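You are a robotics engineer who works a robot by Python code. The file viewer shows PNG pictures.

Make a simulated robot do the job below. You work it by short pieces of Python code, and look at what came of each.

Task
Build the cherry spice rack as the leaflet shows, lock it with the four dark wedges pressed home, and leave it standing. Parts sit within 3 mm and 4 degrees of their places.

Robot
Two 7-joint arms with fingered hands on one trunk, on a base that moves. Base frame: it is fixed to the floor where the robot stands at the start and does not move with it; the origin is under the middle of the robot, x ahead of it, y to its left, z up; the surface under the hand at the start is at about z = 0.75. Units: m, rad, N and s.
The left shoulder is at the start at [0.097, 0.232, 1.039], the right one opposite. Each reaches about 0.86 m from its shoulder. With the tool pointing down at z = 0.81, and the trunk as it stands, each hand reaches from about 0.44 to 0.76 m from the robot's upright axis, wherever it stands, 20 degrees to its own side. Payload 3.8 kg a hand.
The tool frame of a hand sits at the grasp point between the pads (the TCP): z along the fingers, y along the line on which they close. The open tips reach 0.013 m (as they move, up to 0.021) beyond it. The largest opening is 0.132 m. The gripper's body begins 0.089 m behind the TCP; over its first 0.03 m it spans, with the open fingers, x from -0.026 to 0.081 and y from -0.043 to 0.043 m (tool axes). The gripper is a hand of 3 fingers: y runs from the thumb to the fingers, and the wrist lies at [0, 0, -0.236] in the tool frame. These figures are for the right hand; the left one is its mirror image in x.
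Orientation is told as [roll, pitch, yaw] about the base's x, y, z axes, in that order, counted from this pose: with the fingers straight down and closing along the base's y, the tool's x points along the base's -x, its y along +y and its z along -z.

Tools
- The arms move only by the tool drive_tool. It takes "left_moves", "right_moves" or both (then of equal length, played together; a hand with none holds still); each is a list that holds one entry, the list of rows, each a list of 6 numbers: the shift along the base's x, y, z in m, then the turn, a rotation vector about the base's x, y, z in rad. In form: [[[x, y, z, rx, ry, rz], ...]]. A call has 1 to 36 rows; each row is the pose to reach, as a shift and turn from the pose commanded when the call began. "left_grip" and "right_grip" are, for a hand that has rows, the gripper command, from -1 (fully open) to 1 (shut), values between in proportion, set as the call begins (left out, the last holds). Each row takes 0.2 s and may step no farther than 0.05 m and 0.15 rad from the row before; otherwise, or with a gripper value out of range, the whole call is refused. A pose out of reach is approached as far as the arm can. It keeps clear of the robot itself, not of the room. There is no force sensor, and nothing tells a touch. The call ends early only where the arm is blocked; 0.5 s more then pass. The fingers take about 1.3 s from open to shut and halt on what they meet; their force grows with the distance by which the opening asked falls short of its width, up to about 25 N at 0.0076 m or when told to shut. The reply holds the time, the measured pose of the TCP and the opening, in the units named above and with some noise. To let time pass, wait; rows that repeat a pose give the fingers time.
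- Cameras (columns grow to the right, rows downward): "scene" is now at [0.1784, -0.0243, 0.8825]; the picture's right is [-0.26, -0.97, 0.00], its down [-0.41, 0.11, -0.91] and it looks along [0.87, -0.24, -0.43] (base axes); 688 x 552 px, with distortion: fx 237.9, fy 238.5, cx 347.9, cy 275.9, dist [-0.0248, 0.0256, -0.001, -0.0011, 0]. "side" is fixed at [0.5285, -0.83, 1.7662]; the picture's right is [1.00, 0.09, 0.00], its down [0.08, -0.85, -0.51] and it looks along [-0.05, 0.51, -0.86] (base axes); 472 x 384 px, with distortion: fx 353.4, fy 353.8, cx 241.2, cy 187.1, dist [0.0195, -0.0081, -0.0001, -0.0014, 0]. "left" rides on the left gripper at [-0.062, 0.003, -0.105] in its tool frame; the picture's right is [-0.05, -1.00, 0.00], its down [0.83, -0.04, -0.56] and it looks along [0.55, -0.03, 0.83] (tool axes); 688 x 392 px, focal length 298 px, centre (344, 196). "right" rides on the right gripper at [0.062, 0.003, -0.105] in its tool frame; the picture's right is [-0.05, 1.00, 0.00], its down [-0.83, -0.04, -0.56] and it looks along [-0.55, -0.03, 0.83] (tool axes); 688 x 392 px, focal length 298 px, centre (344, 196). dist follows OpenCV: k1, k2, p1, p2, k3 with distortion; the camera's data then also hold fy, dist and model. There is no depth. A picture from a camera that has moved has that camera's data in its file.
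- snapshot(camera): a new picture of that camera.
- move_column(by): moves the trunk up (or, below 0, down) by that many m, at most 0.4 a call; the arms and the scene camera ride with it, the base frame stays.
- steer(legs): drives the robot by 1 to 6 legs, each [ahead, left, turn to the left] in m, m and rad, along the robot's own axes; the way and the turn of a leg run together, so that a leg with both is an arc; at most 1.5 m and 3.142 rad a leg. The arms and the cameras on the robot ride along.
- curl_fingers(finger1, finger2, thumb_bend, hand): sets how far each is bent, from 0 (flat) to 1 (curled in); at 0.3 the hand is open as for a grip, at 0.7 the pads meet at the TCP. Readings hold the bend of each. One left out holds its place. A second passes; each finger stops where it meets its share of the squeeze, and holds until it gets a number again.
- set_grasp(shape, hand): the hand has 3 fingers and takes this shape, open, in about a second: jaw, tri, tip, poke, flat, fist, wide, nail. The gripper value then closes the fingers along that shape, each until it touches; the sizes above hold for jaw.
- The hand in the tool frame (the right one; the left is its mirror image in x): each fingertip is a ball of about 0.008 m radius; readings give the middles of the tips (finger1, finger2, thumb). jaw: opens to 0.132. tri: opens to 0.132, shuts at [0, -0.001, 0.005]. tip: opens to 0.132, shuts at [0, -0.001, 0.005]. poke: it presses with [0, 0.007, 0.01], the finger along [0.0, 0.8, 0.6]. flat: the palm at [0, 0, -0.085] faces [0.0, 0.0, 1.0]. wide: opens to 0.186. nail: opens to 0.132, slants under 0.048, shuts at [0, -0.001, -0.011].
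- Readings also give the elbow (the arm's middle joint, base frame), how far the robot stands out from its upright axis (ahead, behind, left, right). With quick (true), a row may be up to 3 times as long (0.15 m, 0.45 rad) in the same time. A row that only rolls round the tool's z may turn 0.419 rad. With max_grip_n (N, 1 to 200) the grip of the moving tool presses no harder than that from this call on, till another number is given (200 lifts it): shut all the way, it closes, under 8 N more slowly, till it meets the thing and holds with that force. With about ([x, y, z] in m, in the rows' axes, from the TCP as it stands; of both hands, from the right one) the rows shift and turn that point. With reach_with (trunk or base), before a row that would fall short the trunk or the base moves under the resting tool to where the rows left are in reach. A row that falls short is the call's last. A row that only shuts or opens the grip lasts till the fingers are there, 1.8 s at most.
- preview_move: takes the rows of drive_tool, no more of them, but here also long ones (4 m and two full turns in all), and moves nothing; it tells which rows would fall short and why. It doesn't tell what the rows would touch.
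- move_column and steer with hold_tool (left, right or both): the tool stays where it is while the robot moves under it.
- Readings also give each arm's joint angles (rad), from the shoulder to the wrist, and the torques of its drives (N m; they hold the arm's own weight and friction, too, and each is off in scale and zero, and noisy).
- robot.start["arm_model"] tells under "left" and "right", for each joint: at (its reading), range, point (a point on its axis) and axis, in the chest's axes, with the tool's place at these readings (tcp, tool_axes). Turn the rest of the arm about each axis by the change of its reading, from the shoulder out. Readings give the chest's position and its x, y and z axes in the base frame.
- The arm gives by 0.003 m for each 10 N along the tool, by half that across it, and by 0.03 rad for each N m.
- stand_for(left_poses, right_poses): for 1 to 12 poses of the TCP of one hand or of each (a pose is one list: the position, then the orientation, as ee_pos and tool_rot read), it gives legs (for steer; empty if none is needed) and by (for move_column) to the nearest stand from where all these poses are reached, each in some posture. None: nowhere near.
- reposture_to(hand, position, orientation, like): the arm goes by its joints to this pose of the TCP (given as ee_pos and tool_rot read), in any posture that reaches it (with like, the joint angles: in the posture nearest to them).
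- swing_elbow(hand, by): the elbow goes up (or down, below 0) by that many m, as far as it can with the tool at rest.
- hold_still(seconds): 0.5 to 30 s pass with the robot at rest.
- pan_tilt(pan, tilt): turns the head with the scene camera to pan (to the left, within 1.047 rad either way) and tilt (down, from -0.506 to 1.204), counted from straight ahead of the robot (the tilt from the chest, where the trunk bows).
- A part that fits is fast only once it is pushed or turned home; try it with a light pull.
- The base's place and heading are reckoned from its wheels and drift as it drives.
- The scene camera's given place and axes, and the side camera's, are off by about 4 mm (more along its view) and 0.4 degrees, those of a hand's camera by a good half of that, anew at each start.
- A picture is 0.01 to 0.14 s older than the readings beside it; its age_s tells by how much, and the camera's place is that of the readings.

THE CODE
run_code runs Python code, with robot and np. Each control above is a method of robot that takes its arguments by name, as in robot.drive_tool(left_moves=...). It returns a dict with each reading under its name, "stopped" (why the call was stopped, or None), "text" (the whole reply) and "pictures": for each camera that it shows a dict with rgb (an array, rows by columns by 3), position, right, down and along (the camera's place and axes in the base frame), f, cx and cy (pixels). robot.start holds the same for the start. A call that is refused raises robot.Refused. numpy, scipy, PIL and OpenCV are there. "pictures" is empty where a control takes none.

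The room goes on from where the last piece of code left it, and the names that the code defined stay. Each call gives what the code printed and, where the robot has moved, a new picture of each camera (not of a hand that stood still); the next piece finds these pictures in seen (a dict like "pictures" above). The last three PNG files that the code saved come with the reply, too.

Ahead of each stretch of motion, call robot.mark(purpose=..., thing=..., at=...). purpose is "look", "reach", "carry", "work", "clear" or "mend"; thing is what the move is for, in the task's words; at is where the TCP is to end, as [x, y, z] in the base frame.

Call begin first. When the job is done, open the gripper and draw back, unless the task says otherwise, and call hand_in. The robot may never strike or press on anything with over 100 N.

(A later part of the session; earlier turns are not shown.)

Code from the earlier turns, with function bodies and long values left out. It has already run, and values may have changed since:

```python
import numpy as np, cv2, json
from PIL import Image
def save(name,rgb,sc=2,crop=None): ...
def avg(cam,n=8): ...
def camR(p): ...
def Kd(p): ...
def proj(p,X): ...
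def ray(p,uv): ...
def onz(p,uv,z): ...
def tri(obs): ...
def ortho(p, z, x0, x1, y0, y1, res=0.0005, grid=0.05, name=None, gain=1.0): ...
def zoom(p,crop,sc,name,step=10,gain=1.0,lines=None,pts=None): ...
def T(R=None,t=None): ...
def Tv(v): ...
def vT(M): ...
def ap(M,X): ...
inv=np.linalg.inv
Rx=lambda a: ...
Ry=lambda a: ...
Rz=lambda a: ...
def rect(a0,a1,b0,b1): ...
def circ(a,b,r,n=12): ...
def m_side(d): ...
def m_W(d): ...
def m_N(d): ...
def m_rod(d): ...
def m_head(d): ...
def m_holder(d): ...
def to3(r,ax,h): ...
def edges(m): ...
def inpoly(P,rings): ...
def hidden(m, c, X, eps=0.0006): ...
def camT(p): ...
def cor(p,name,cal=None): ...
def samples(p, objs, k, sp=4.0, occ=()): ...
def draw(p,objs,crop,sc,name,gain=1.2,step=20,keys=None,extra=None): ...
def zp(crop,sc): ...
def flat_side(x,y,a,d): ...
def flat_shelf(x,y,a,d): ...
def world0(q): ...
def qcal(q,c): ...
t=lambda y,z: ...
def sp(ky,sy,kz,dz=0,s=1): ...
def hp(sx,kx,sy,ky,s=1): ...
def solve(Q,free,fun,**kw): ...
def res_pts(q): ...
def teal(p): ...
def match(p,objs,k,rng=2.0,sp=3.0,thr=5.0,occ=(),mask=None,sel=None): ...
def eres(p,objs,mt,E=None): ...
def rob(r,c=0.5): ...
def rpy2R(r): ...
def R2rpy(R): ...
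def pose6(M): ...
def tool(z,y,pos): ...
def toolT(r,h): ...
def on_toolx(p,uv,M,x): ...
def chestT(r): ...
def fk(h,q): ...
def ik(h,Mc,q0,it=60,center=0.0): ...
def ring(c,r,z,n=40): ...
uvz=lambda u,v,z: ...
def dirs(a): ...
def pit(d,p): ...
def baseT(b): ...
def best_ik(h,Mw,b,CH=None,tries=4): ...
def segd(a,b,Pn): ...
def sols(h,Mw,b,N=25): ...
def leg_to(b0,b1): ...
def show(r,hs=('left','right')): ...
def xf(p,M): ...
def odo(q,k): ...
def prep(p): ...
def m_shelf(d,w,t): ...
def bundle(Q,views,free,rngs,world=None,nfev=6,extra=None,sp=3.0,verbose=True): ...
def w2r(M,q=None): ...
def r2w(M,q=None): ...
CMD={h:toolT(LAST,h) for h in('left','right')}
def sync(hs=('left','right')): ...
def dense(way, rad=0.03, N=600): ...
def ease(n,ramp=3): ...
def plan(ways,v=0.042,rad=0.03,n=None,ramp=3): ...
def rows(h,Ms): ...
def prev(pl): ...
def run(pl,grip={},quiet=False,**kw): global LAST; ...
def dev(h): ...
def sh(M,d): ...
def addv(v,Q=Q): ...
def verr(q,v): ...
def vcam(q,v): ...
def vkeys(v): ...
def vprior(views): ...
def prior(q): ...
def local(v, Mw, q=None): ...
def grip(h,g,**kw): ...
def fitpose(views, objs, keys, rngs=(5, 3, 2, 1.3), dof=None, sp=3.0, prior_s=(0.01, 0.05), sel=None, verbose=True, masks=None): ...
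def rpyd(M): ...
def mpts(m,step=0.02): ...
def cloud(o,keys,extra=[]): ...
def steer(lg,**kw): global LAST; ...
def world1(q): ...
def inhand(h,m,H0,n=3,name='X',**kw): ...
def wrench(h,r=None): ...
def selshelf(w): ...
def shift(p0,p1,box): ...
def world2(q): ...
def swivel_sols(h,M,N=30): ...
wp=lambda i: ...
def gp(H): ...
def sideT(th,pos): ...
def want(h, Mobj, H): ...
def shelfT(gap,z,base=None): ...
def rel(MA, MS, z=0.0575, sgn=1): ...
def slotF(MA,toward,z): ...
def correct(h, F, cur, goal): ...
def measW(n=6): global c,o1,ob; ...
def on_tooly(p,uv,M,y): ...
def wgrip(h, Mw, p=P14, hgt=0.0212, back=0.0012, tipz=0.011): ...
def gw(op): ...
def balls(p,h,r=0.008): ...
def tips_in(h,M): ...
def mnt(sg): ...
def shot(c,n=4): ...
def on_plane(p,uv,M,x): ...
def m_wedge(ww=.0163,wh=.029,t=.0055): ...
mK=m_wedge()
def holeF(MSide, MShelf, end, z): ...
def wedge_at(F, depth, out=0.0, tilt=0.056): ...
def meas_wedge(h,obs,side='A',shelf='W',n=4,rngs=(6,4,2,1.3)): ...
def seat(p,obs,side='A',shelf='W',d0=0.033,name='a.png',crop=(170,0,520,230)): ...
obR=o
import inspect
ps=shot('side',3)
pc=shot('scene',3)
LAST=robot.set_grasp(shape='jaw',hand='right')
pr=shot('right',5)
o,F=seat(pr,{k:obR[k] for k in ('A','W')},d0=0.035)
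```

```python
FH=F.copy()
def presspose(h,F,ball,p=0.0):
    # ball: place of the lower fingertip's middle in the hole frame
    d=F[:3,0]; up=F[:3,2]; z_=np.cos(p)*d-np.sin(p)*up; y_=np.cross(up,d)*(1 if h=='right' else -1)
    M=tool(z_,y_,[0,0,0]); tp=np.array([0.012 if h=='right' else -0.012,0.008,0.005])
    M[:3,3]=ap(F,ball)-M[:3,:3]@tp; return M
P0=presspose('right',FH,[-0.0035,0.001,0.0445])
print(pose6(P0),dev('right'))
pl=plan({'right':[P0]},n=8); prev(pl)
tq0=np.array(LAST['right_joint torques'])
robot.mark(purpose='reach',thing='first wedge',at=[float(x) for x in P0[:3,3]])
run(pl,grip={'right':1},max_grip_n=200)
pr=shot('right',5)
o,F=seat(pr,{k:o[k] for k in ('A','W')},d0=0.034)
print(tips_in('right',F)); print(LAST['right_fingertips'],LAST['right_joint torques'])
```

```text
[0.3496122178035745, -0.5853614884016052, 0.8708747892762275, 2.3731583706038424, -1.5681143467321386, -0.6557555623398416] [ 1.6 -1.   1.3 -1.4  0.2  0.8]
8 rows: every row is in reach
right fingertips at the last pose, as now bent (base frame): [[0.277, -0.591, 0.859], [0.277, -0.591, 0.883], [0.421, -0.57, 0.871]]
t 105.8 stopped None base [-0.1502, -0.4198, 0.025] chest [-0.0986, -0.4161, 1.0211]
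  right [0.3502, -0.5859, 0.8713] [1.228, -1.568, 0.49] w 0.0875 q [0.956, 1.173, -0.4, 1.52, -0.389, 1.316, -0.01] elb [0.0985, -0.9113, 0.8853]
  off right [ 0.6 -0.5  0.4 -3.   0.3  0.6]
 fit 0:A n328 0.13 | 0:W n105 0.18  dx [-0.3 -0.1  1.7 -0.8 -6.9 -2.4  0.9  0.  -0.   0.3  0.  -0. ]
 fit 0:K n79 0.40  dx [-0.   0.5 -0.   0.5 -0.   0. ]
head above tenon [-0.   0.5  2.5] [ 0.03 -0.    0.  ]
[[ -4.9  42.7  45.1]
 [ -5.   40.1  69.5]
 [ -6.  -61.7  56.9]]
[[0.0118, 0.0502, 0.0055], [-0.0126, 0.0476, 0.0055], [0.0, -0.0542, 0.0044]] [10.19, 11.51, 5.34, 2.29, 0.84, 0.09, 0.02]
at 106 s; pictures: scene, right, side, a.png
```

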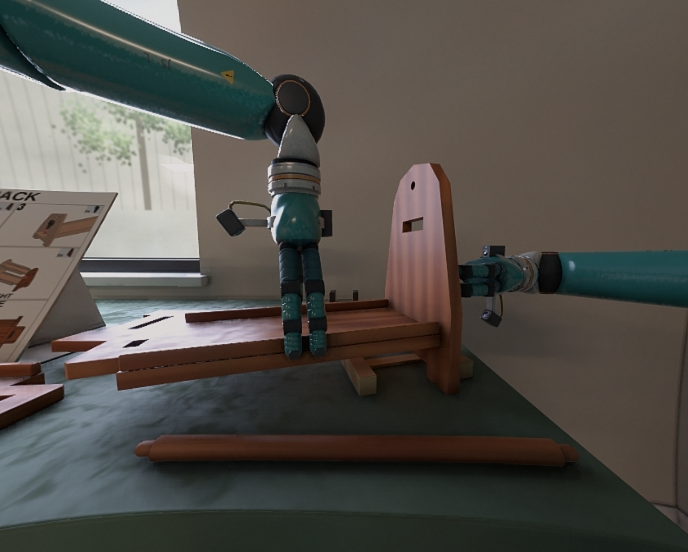

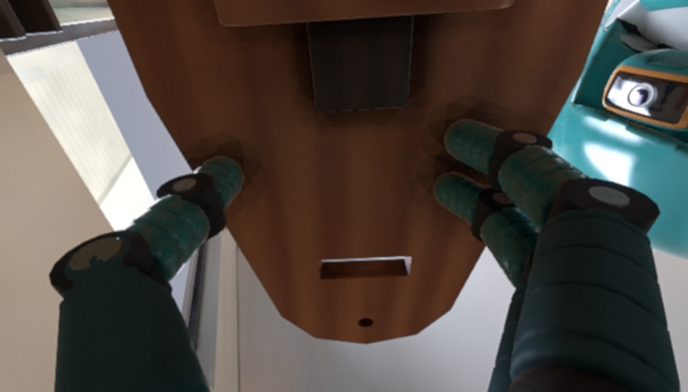

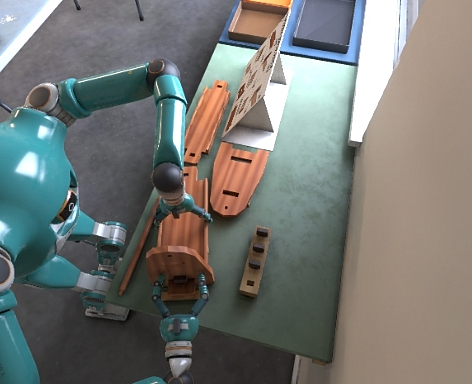

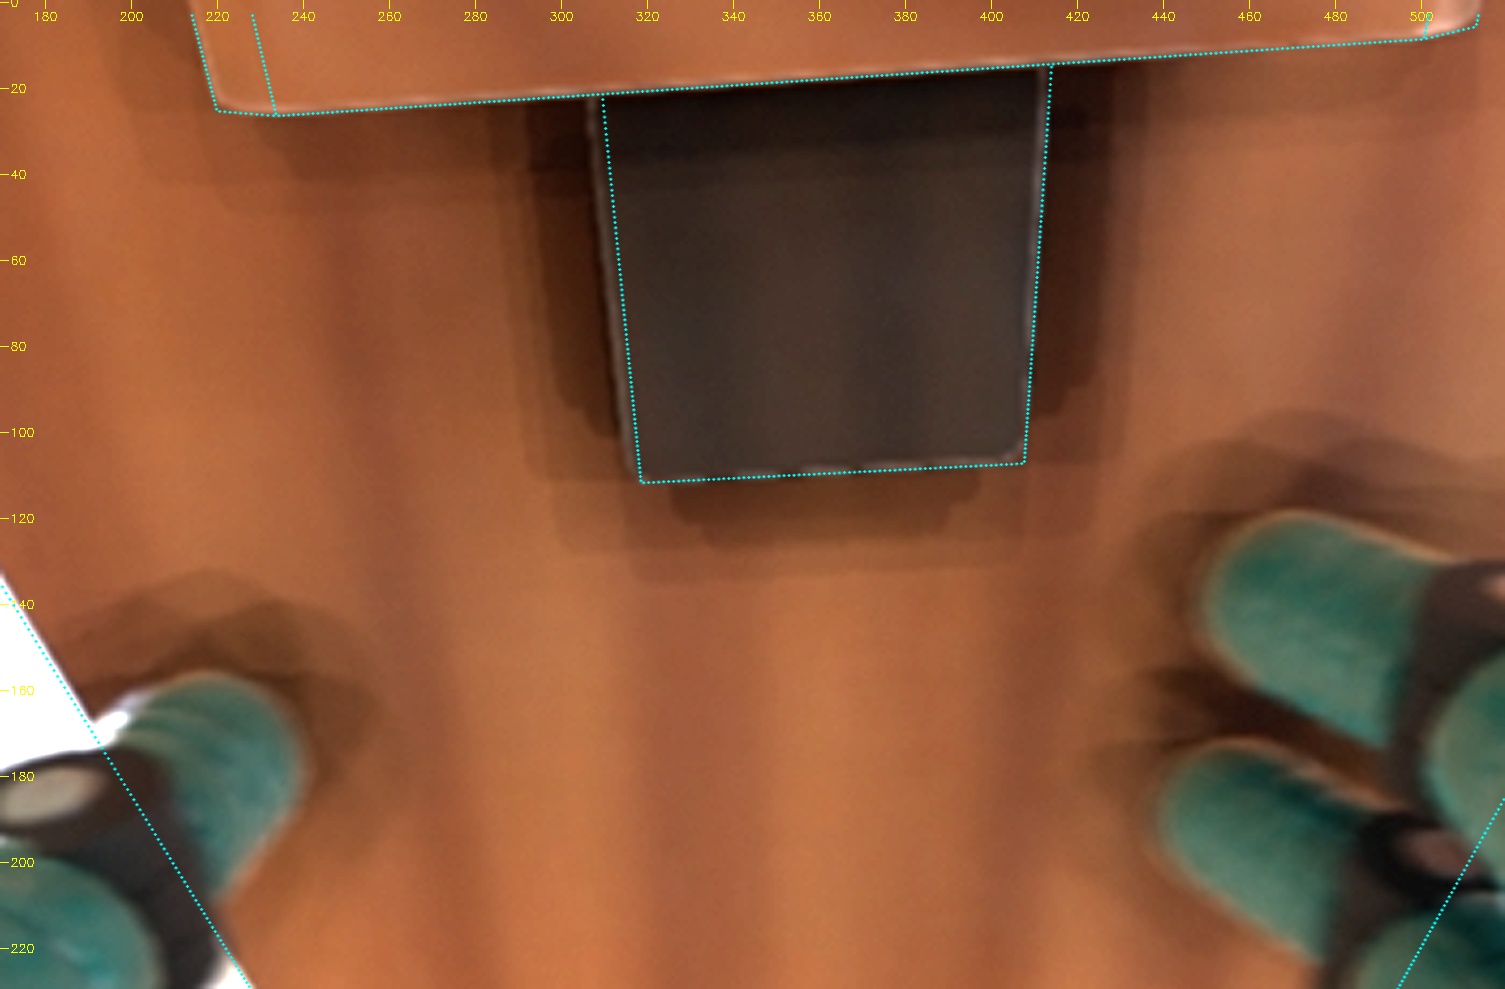

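```python
r=robot.snapshot(camera='right')
print(r['text'])
print(LAST['text'])
pr=shot('right',4)
zoom(pr,(0,0,688,392),2.2,'a.png',step=0,gain=2.0,lines=balls(pr,'right'))
pc=shot('scene',4); zoom(pc,(400,200,580,360),7,'b.png',step=0,gain=1.8,lines=balls(pc,'right'))
ps=shot('side',4); zoom(ps,(130,230,240,350),9,'c.png',step=0,gain=1.5,lines=balls(ps,'right'))
```

```text
taken
time_s: 105.8
left_ee_pos: [0.317, -0.4044, 0.8222]
left_tool_rot: [-0.017, 0.014, 1.706]
left_grip_width: 0.1352
left_shape: wide
left_bend: [0.27, 0.27, 0.31]
left_fingertips: [[-0.0125, 0.0778, 0.0026], [0.0116, 0.0782, 0.0044], [-0.0005, -0.0764, 0.0034]]
left_joint angles: [2.262, 0.789, -1.508, 1.803, -1.391, 1.401, 1.597]
left_joint torques: [17.34, 3.34, 8.1, -1.65, -0.1, -0.15, -0.05]
left_elbow: [0.2543, -0.1111, 1.0974]
right_ee_pos: [0.3502, -0.5859, 0.8713]
right_tool_rot: [1.228, -1.568, 0.49]
right_grip_width: 0.0875
right_shape: jaw
right_bend: [0.45, 0.45, 0.42]
right_fingertips: [[0.0118, 0.0502, 0.0055], [-0.0126, 0.0476, 0.0055], [0.0, -0.0542, 0.0044]]
right_joint angles: [0.956, 1.173, -0.4, 1.52, -0.389, 1.316, -0.01]
right_joint torques: [10.19, 11.51, 5.34, 2.29, 0.84, 0.09, 0.02]
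right_elbow: [0.0985, -0.9113, 0.8853]
right joints allow a turn about the tool's z of: [3.491, -3.491]
trunk travel left (down, up): [-0.32, 0.162]
robot x, y, heading: [-0.1502, -0.4198, 0.025]
stands out: [0.578, 0.285, 0.354, 0.573]
chest position: [-0.0986, -0.4161, 1.0211]
chest axes: [[0.8544, 0.0208, -0.5191], [-0.0244, 0.9997, 0.0], [0.519, 0.0127, 0.8547]]
head pan, tilt: [-0.15, 0.099]
at 108 s; pictures: a.png, b.png, c.png
```

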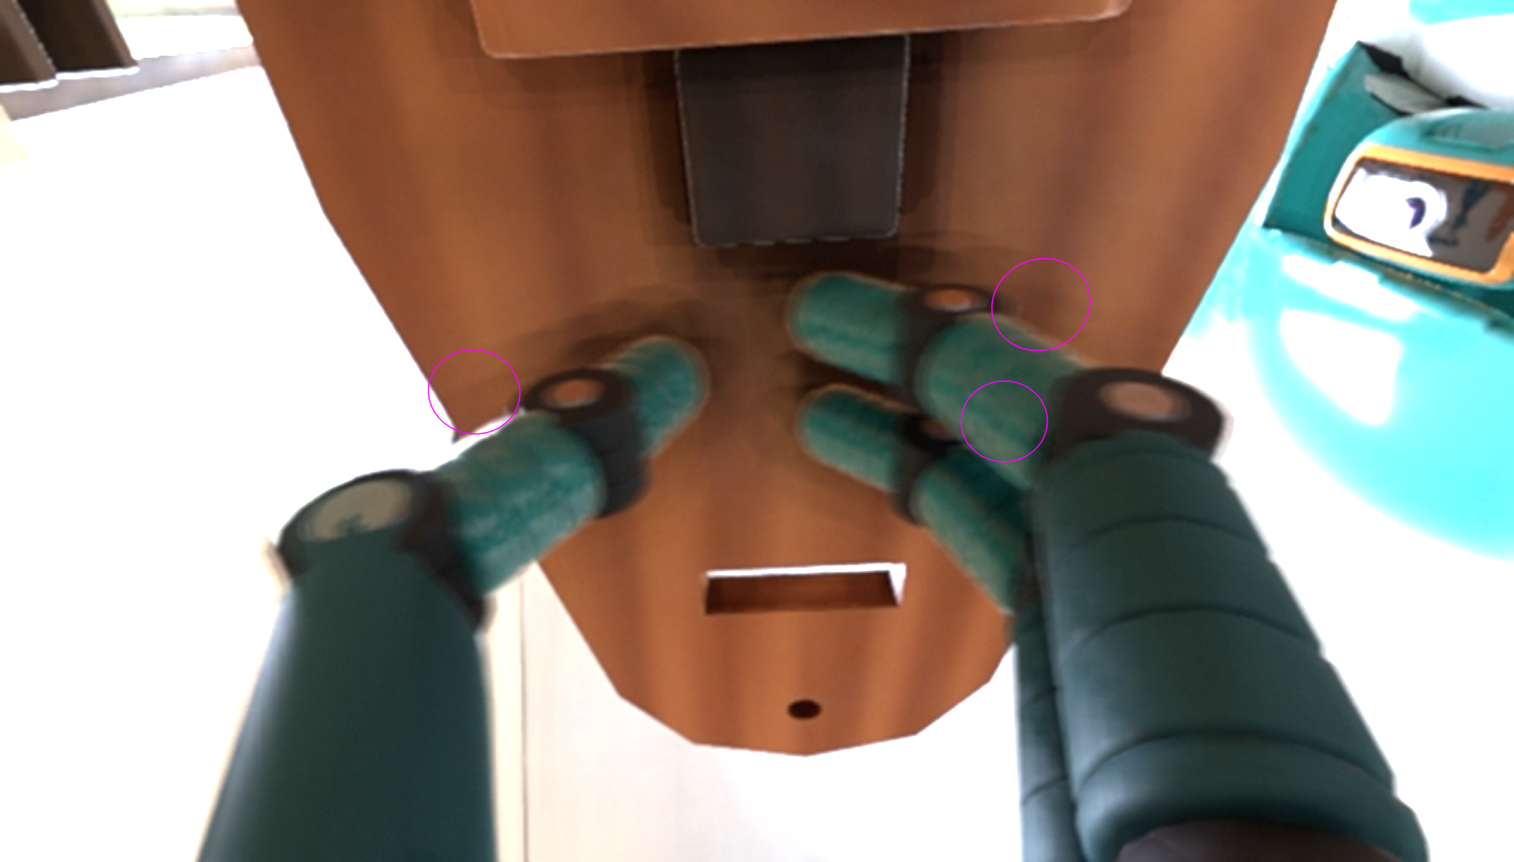

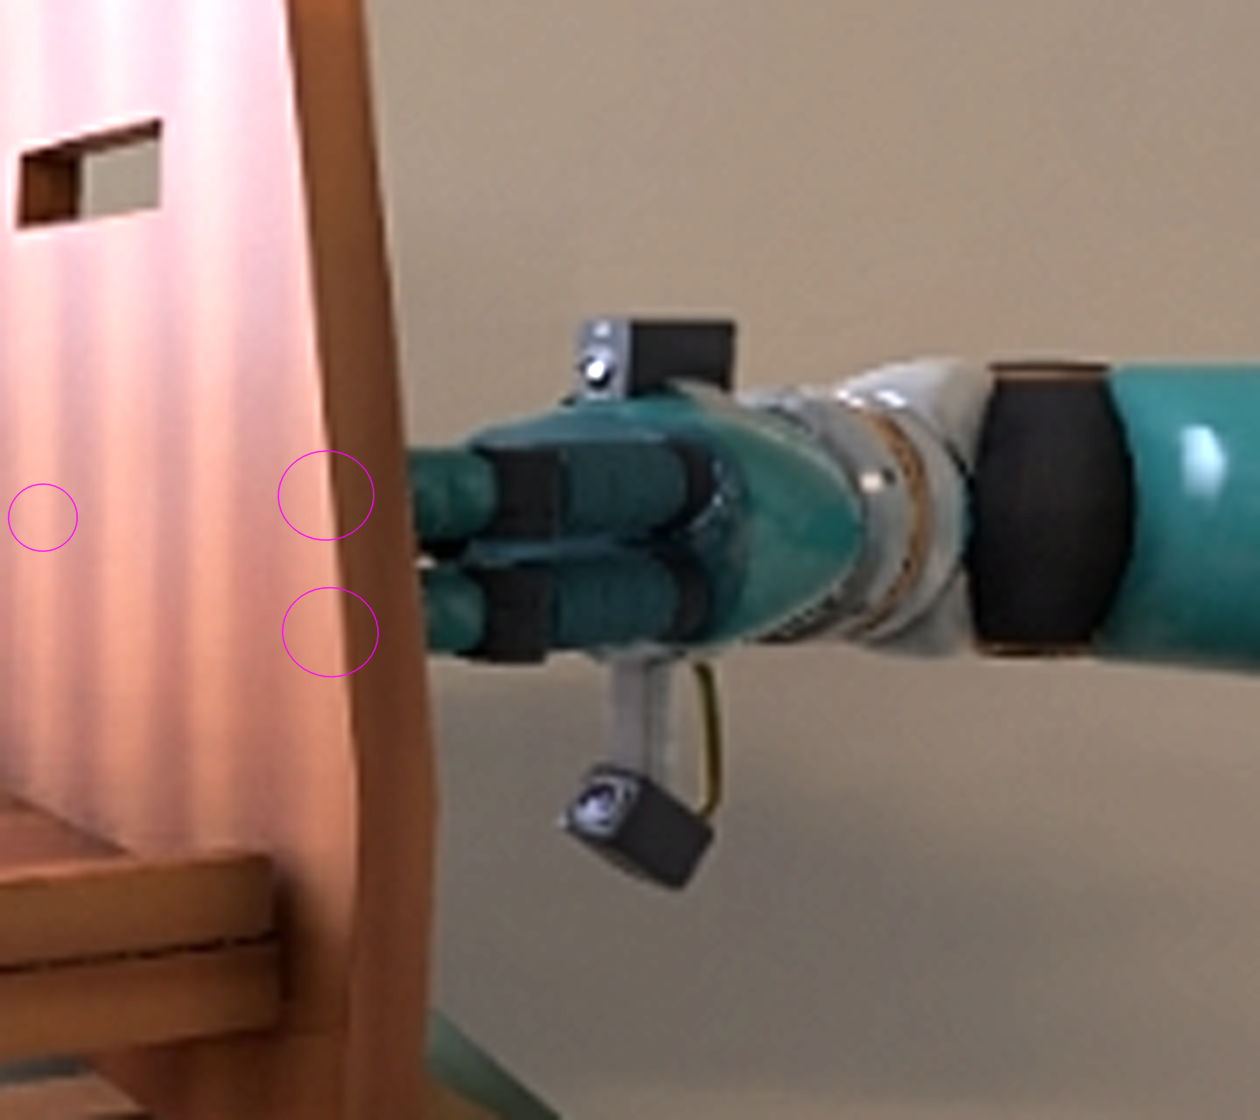

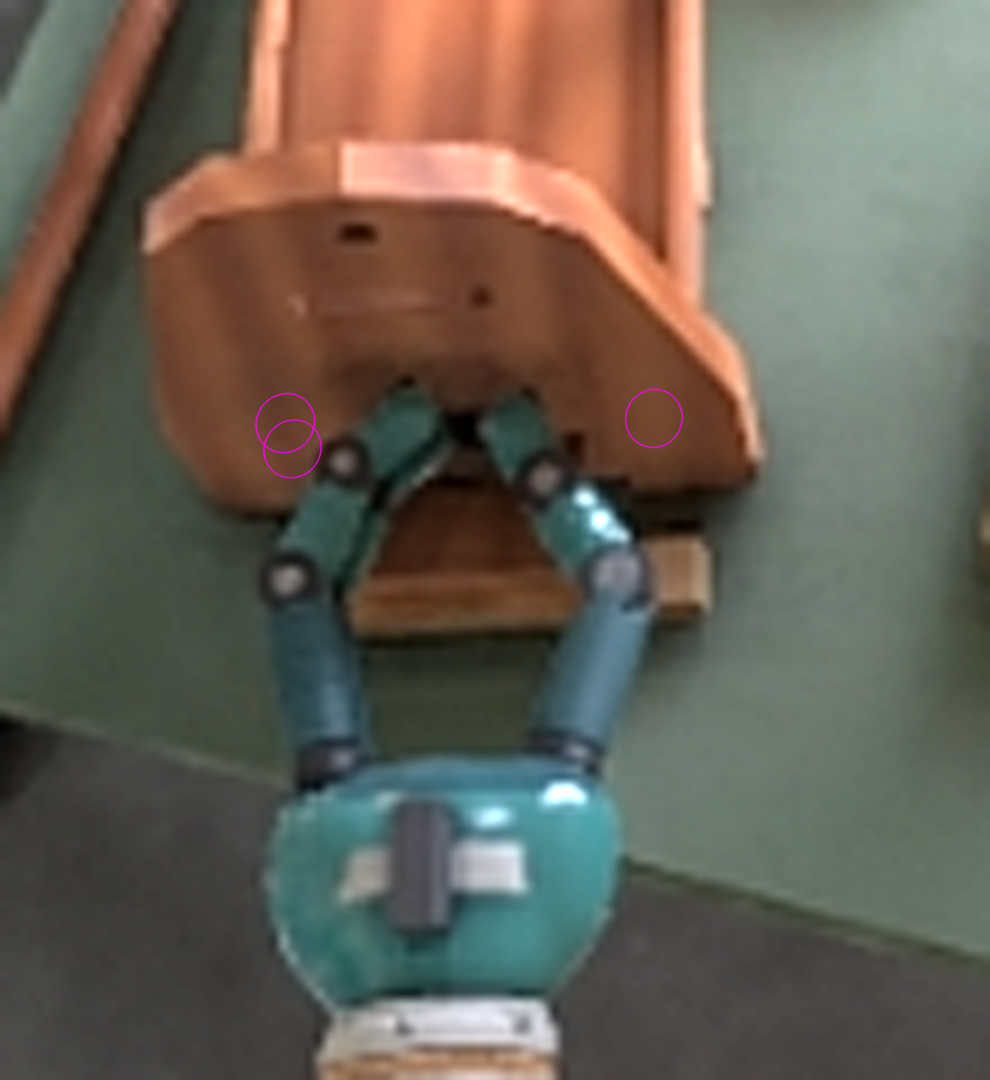

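```python
FH=F.copy()
C0=CMD['right'].copy()
d_=FH[:3,0]; up=FH[:3,2]
P1=sh(C0,0.0037*d_-0.002*up-0.001*FH[:3,1])
pl={'right':[sh(C0,0.002*d_),P1]+[sh(P1,-k*up) for k in (0.003,0.006,0.009,0.012)]}
robot.mark(purpose='work',thing='first wedge',at=[float(x) for x in pl['right'][-1][:3,3]])
tq0=np.array(LAST['right_joint torques'])
run(pl)
def force(h,tq0):
    J=wrench(h); dt=np.array(LAST[h+'_joint torques'])-tq0
    return np.round(np.linalg.lstsq(J[:3].T,dt,rcond=None)[0],1)
print('force',force('right',tq0),tips_in('right',FH),LAST['right_fingertips'],'left',dev('left'),LAST['left_grip_width'])
pr=shot('right',5)
o2,F2=seat(pr,{k:o[k] for k in ('A','W')},d0=0.036)
print(tips_in('right',F2))
```

```text
t 110.1 stopped None base [-0.1502, -0.4198, 0.025] chest [-0.0991, -0.416, 1.0212]
  right [0.3491, -0.5821, 0.8616] [-2.789, -1.566, -1.778] w 0.0 q [0.956, 1.15, -0.41, 1.506, -0.401, 1.316, -0.026] elb [0.1011, -0.9076, 0.8814]
  off right [-0.9 -0.5  4.7  3.1 -3.1 -1.2]
force [ 0.9  1.8 -8.7] [[-2.9 -6.1 35.3]
 [-1.7 -5.7 59.2]
 [-4.3 -9.7 47.2]] [[0.012, 0.0009, 0.0034], [-0.0119, 0.0012, 0.0048], [0.0001, -0.0027, 0.0021]] left [-0.7 -0.3  1.8 -1.3  1.4 -0.4] 0.1351
 fit 0:A n291 0.13 | 0:W n148 0.18  dx [-0.2 -1.1 -1.8  1.4  2.7 -2.3  0.2  1.2 -1.2  2.9 -0.2 -0.2]
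 fit 0:K n55 0.38  dx [-0.1 -0.7  0.6  1.3 -0.1  0. ]
head above tenon [-0.1 -0.7  1.1] [ 0.08 -0.    0.  ]
[[ -3.   -7.4  36.5]
 [ -1.8  -7.   60.4]
 [ -4.4 -10.9  48.4]]
at 110 s; pictures: scene, right, side, a.png
```

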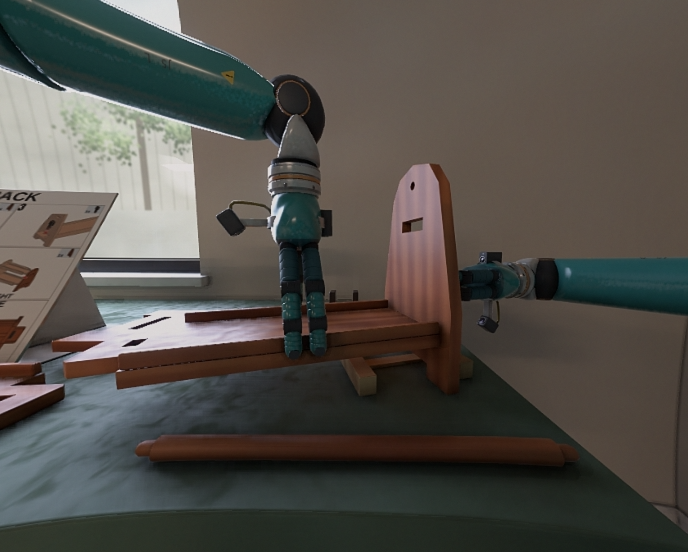

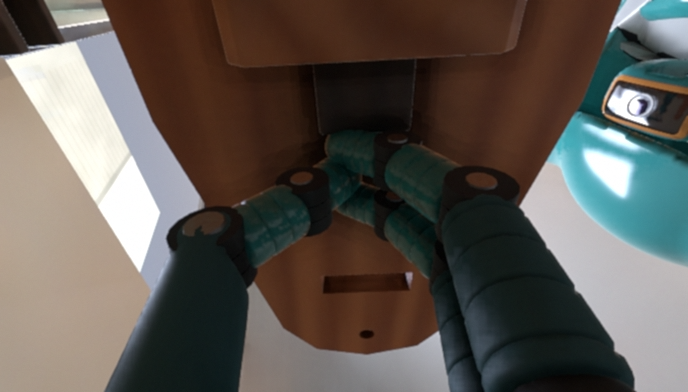

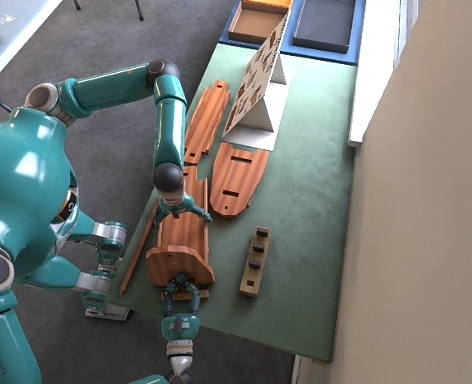

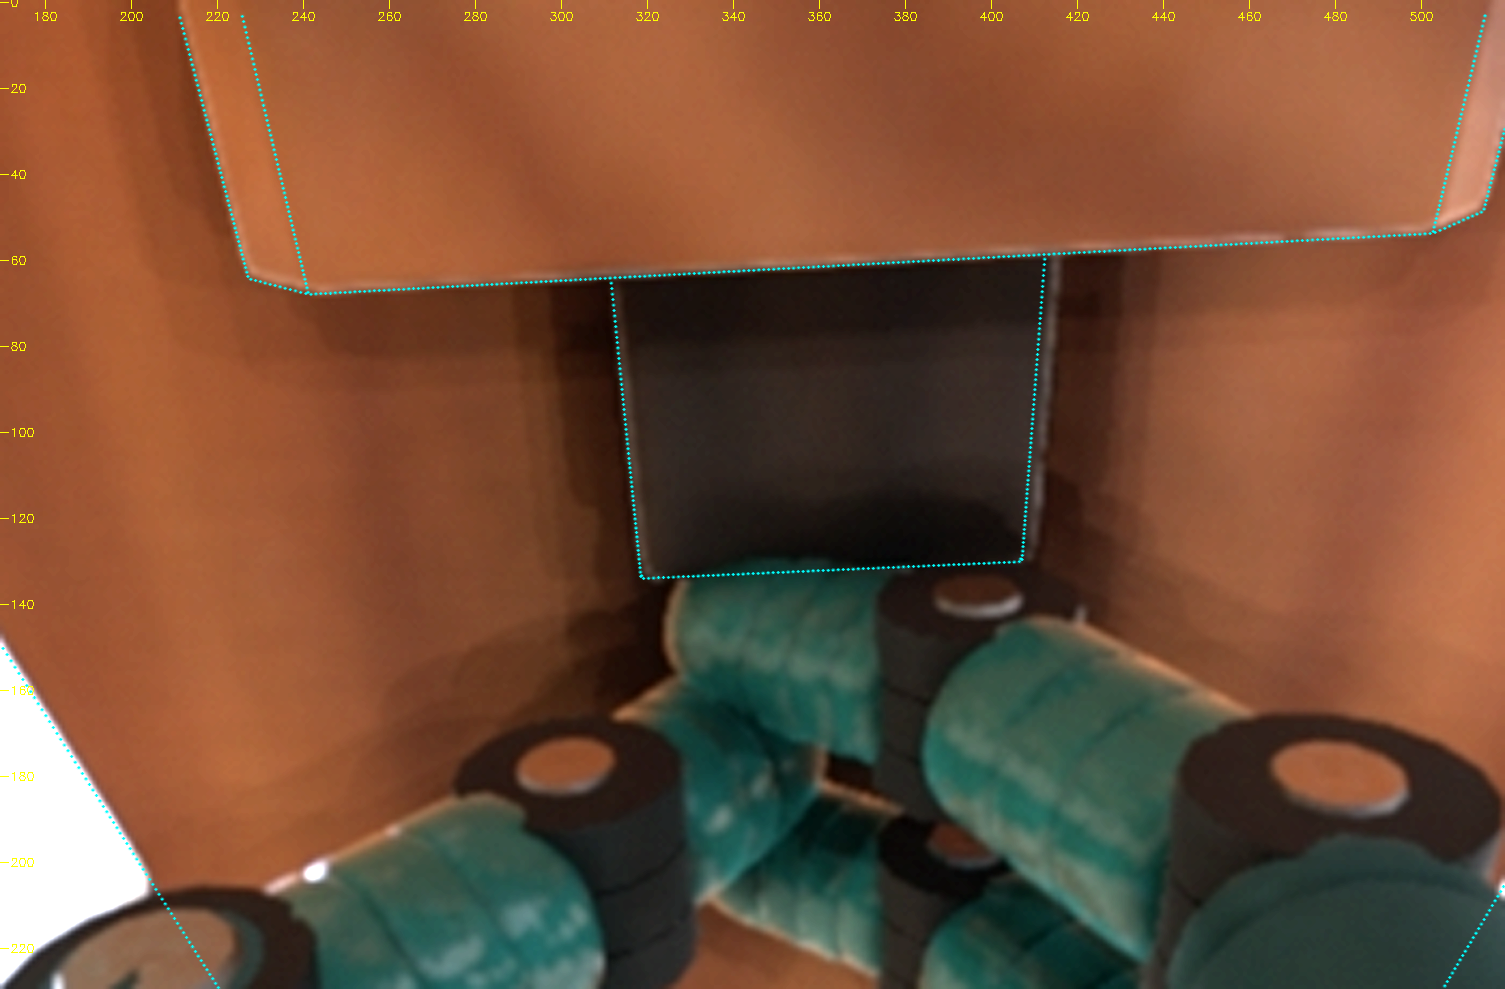

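```python
C1=CMD['right'].copy()
pl={'right':[sh(C1,0.001*d_-0.003*up),sh(C1,0.0015*d_-0.006*up),sh(C1,0.0015*d_-0.009*up)]}
robot.mark(purpose='work',thing='first wedge',at=[float(x) for x in pl['right'][-1][:3,3]])
run(pl)
print('force',force('right',tq0),tips_in('right',FH),LAST['right_fingertips'],'left',dev('left'),LAST['left_grip_width'])
pr=shot('right',5)
o3,F3=seat(pr,{k:o2[k] for k in ('A','W')},d0=0.0365)
print(tips_in('right',F3))
```

```text
t 111.7 stopped None base [-0.1501, -0.4198, 0.025] chest [-0.0989, -0.4167, 1.0208]
  right [0.3497, -0.5813, 0.8614] [-2.586, -1.554, -1.977] w 0.0 q [0.956, 1.141, -0.412, 1.497, -0.4, 1.323, -0.037] elb [0.1001, -0.9055, 0.8796]
  off right [-0.1 -1.1 13.6 13.8 -8.8  2.8]
force [  1.1   3.9 -23.6] [[-2.1 -6.9 35.1]
 [-1.2 -6.3 59. ]
 [-4.  -9.2 47.4]] [[0.012, 0.0009, 0.0034], [-0.0119, 0.0012, 0.0048], [-0.0003, -0.0015, 0.0017]] left [-0.4 -0.2  1.  -1.3  1.4  1.6] 0.1351
 fit 0:A n294 0.13 | 0:W n151 0.22  dx [-0.4  0.4  0.6  0.8  1.2  0.7  0.4 -0.7  0.4  0.8  0.1  0. ]
 fit 0:K n58 0.41  dx [-0.1 -0.7  1.4  1.8 -0.1  0. ]
head above tenon [-0.1 -0.7  1.4] [ 0.1 -0.   0. ]
[[-2.6 -7.5 35.9]
 [-1.6 -7.  59.8]
 [-4.5 -9.8 48.2]]
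at 112 s; pictures: scene, right, side, a.png
```

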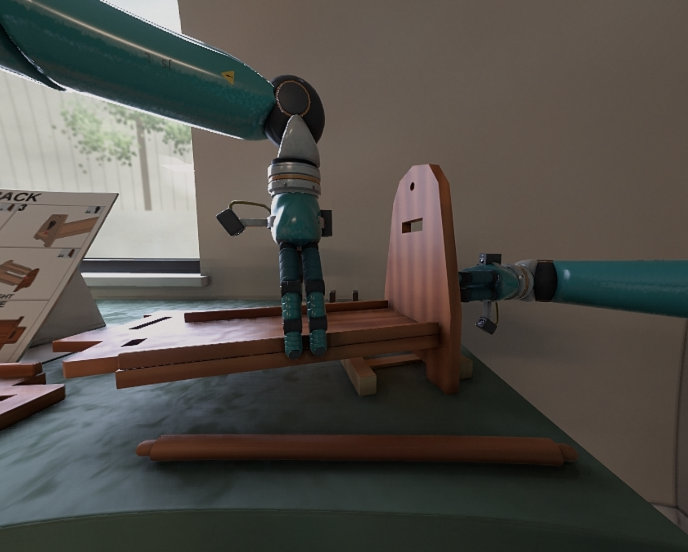

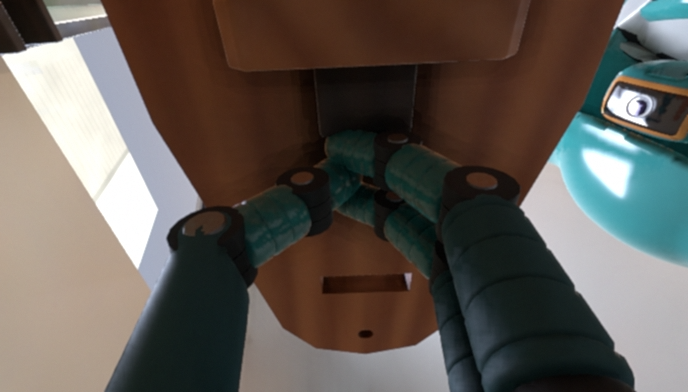

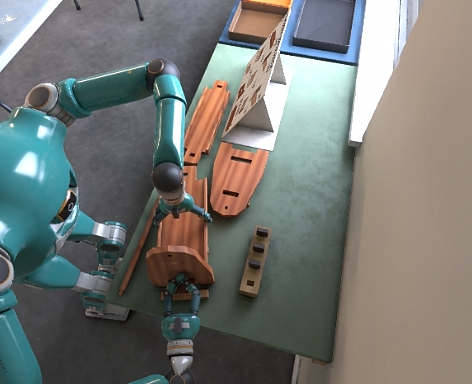

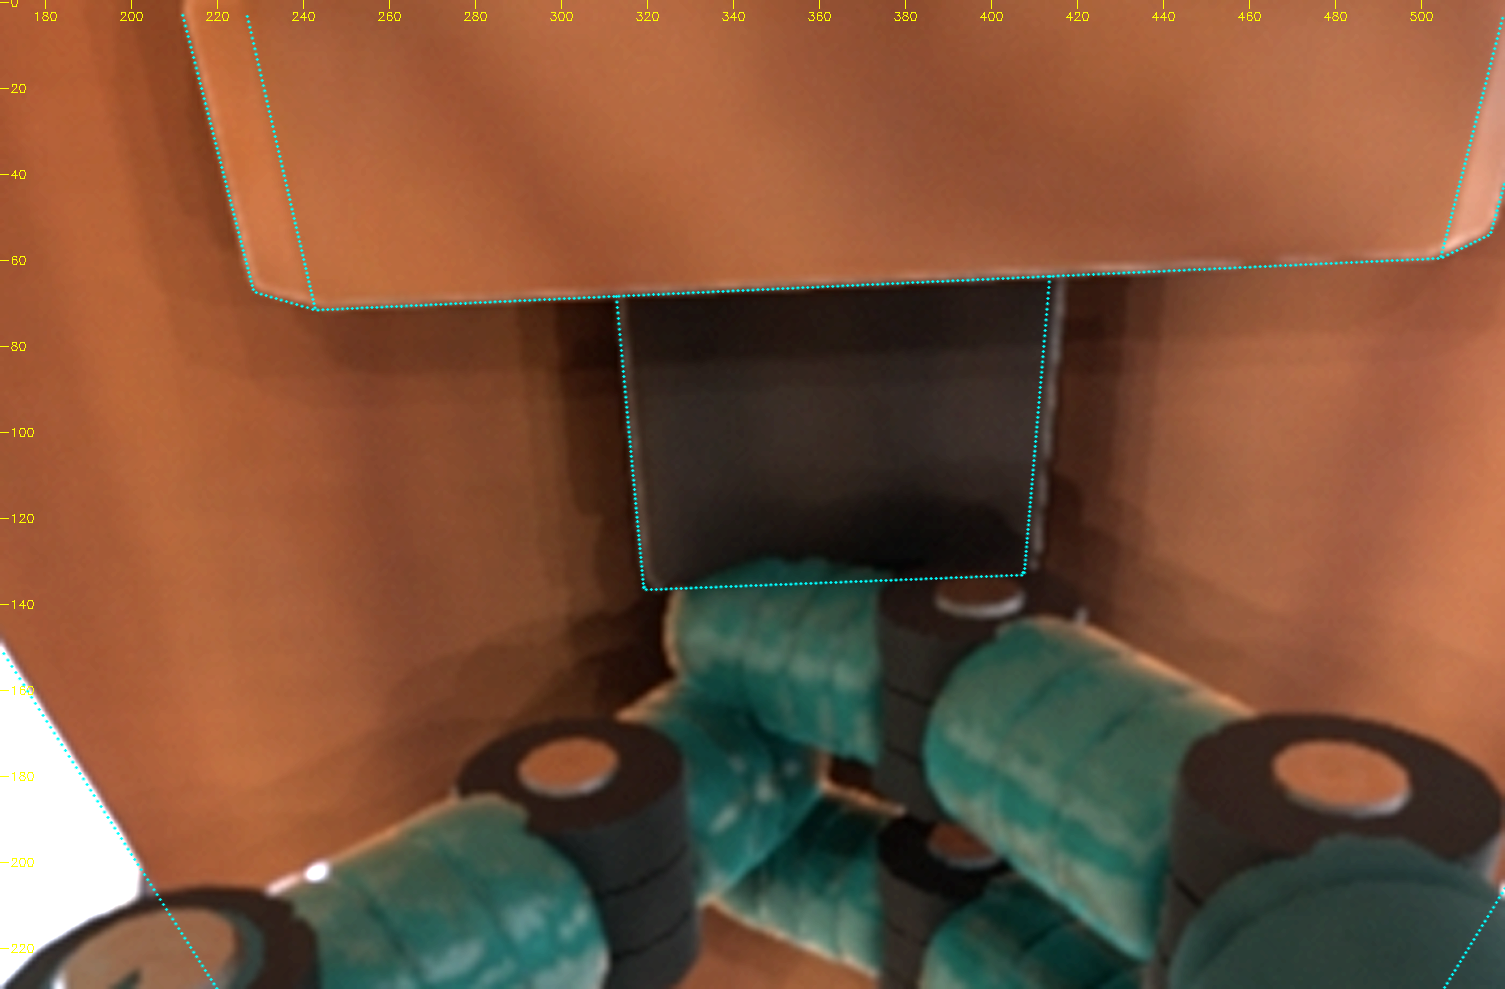

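```python
prA=pr
C1=CMD['right'].copy()
pl={'right':[sh(C1,0.0003*d_-0.003*up),sh(C1,0.0006*d_-0.006*up),sh(C1,0.001*d_-0.009*up)]}
robot.mark(purpose='work',thing='first wedge',at=[float(x) for x in pl['right'][-1][:3,3]])
run(pl)
print('force',force('right',tq0),tips_in('right',FH),LAST['right_fingertips'],'left',dev('left'),LAST['left_grip_width'])
pr=shot('right',5)
o4,F4=seat(pr,{k:o3[k] for k in ('A','W')},d0=0.0365)
print(tips_in('right',F4))
a=zoom(prA,(290,40,440,160),6,None,gain=3); b=zoom(pr,(290,40,440,160),6,None,gain=3); Image.fromarray(np.hstack([a,b])).save('b.png')
```

```text
t 113.0 stopped None base [-0.1502, -0.4198, 0.025] chest [-0.0993, -0.4156, 1.0201]
  right [0.3498, -0.5813, 0.861] [-2.638, -1.547, -1.927] w 0.0 q [0.958, 1.131, -0.412, 1.485, -0.396, 1.33, -0.047] elb [0.1057, -0.906, 0.8728]
  off right [  0.2  -2.   22.2  20.7 -10.4   0.8]
force [  3.5   7.5 -40.8] [[-2.  -7.  34.7]
 [-1.3 -6.4 58.7]
 [-4.1 -9.3 47. ]] [[0.012, 0.0009, 0.0034], [-0.0119, 0.0012, 0.0048], [-0.0003, -0.0015, 0.0017]] left [-1.2 -1.   2.5 -0.3  1.5  2.6] 0.1351
 fit 0:A n289 0.12 | 0:W n159 0.19  dx [ 0.3 -0.1 -0.1 -2.3 -4.2 -0.9 -0.   0.1 -0.1  1.6 -0.  -0.1]
 fit 0:K n51 0.47  dx [-0.1 -0.7  3.5  2.4 -0.1  0. ]
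head above tenon [-0.1 -0.7  3.5] [ 0.13 -0.    0.  ]
[[-2.6 -7.6 35.6]
 [-1.9 -7.  59.5]
 [-4.6 -9.9 47.9]]
at 113 s; pictures: scene, right, side, a.png, b.png
```

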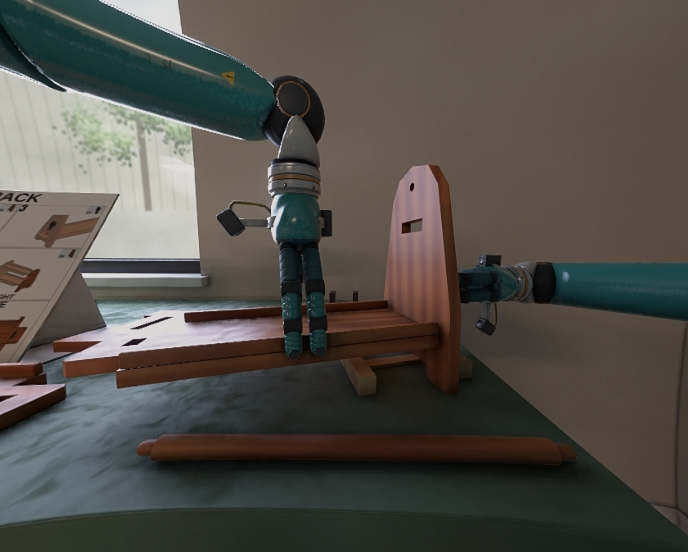

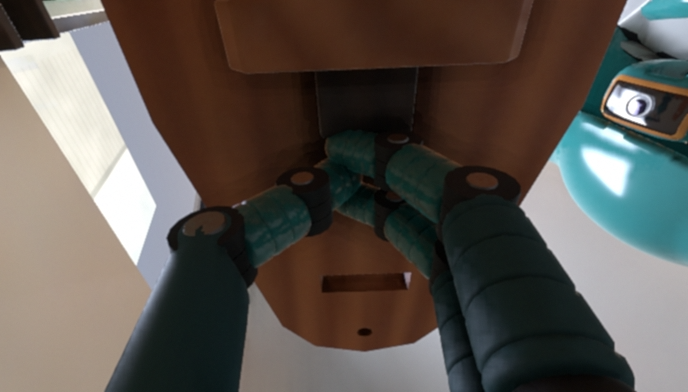

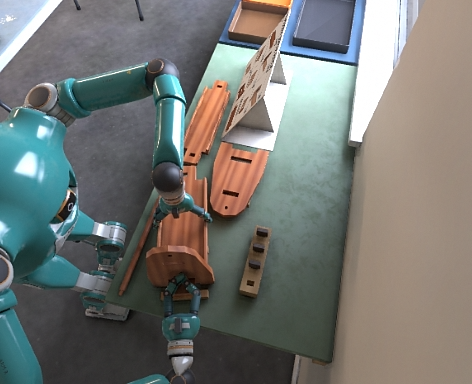

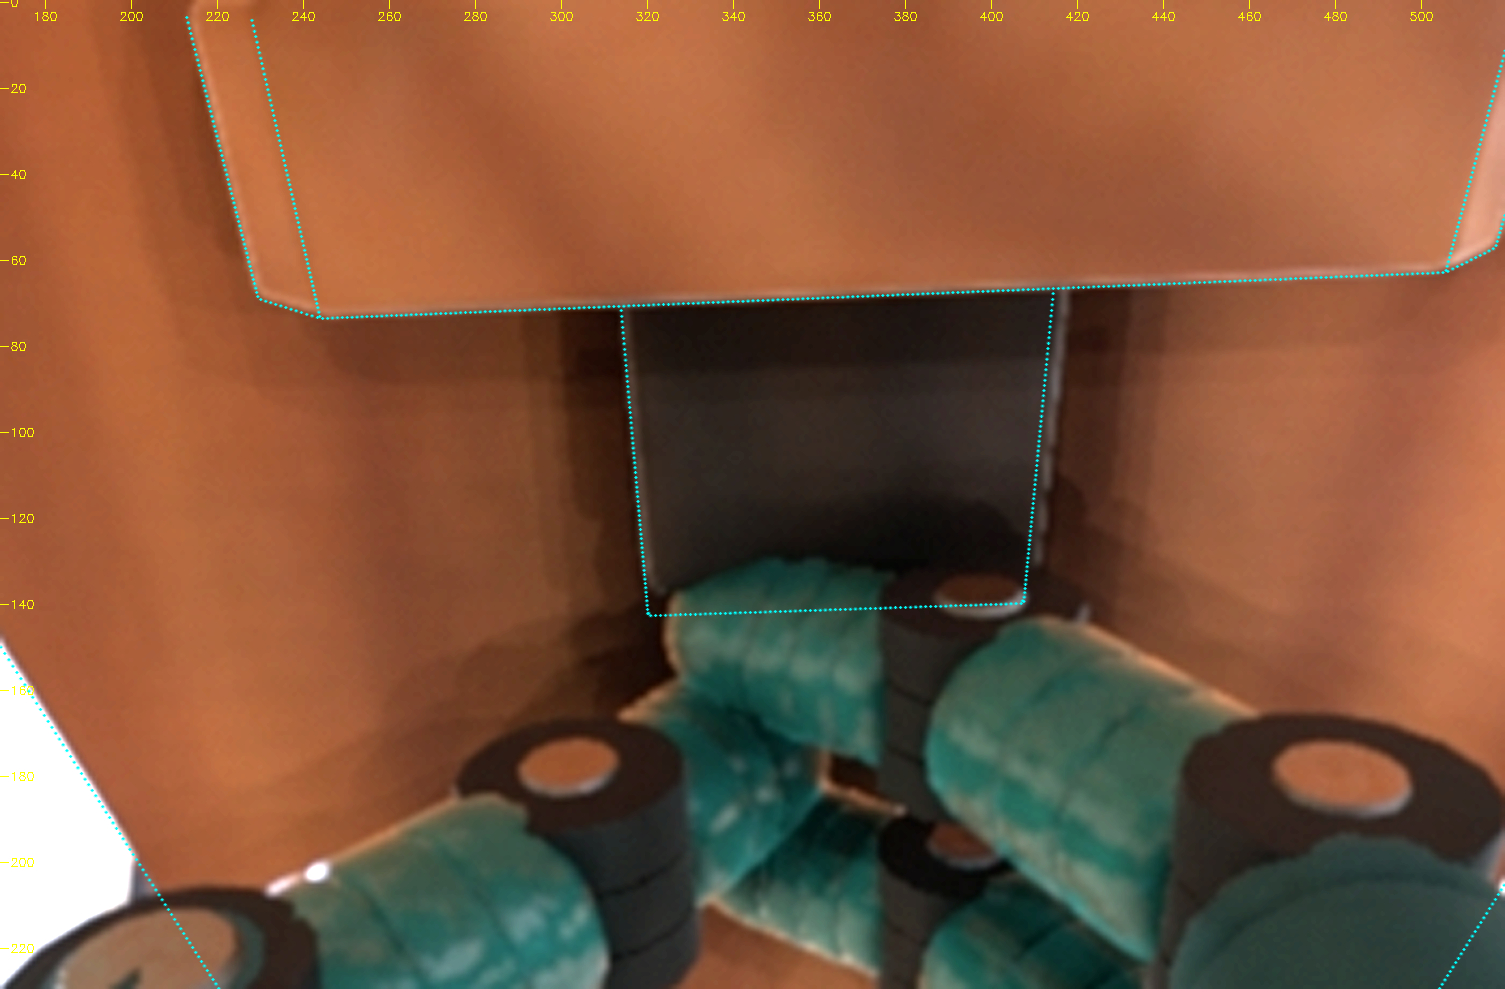

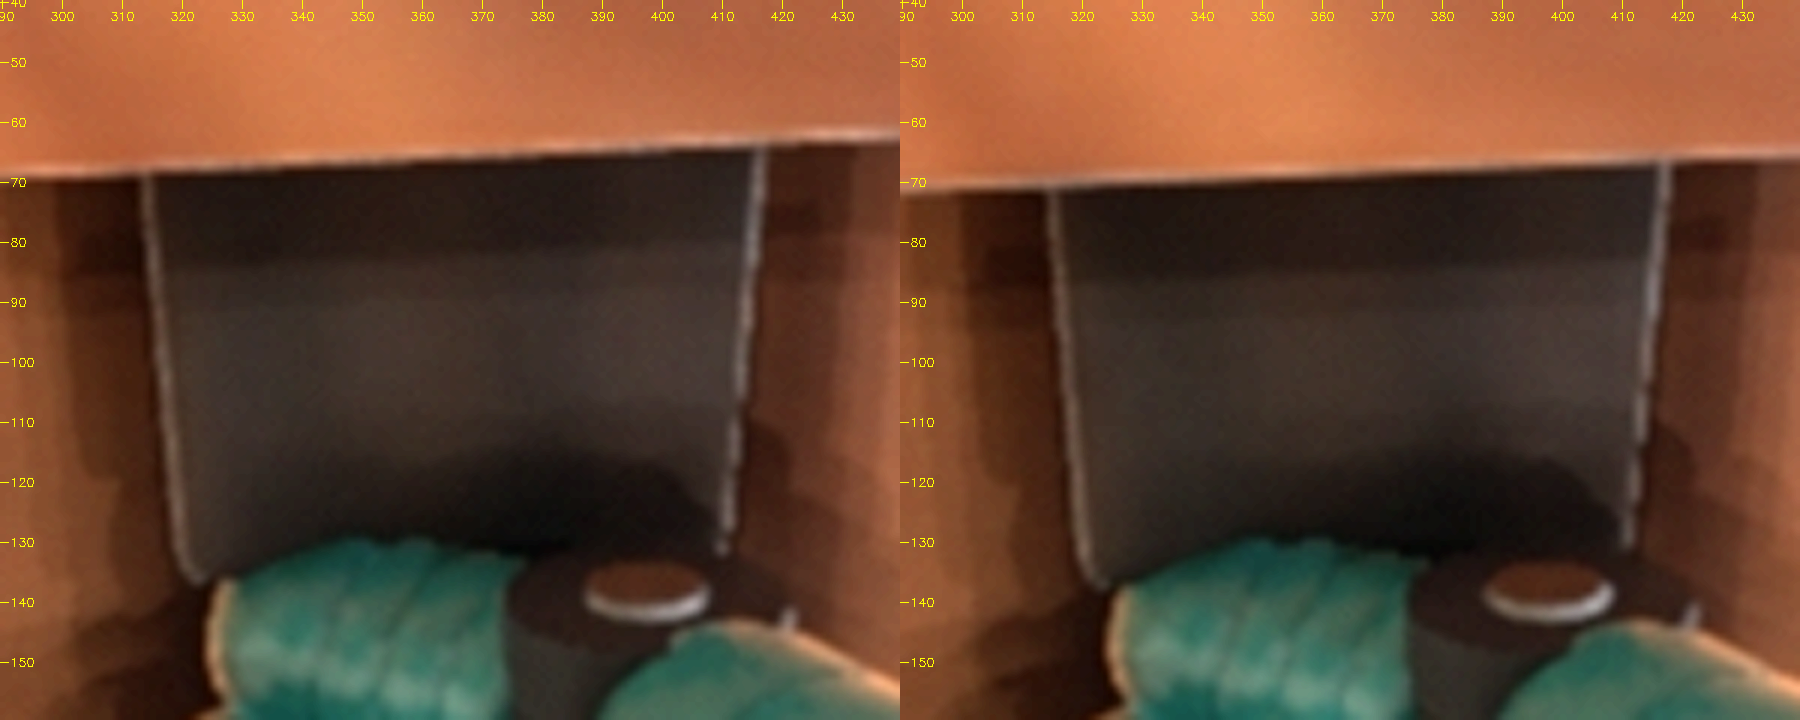

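```python
FH=F4.copy(); d_=FH[:3,0]; up=FH[:3,2]
Kw=FH@T(np.eye(3),[0,0,0.0005])
G=wgrip('right',Kw,p=np.radians(7),hgt=0.0225,back=0.0025,tipz=0.0052)
C1=CMD['right'].copy()
print(ap(inv(FH),C1[:3,3])*1000,ap(inv(FH),G[:3,3])*1000)
U=sh(C1,0.029*up-0.003*d_)
robot.mark(purpose='work',thing='first wedge, light pull',at=[float(x) for x in G[:3,3]])
run({'right':[sh(C1,0.010*up-0.0005*d_),sh(C1,0.021*up-0.001*d_)]},quiet=True)
U=sh(G,0.028*up-0.003*d_)
pl=plan({'right':[U]},n=5); run(pl,grip={'right':0.13})
print(tips_in('right',FH),LAST['right_fingertips'])
pr=shot('right',5)
o5,F5=seat(pr,{k:o4[k] for k in ('A','W')},d0=0.0355)
```

```text
[-4.1755 -8.5516 25.3886] [-7.6612  0.     23.6337]
t 115.4 stopped None base [-0.1502, -0.4198, 0.025] chest [-0.0984, -0.4165, 1.0204]
  right [0.3414, -0.5871, 0.8654] [-0.003, -1.448, 1.718] w 0.058 q [0.96, 1.246, -0.412, 1.592, -0.452, 1.272, 0.035] elb [0.094, -0.9201, 0.907]
  off right [-0.8 -0.3  0.3  5.  -2.4 -2.1]
[[ -7.1  39.5  38.8]
 [ -4.3  36.4  63.5]
 [ -6.6 -36.1  52.5]] [[0.0124, 0.0387, 0.0052], [-0.0124, 0.0356, 0.0051], [-0.001, -0.0369, 0.0043]]
 fit 0:A n438 0.15 | 0:W n217 0.40  dx [-0.9 -0.2 -1.3  0.9  7.3 -0.2  0.1  0.5  0.9 -9.5 -0.5 -0.1]
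 fit 0:K n72 0.39  dx [-0.  -0.6 -0.8  4.2 -0.  -0. ]
head above tenon [-0.  -0.6  0.2] [ 0.24 -0.   -0.  ]
at 115 s; pictures: scene, right, side, a.png
```

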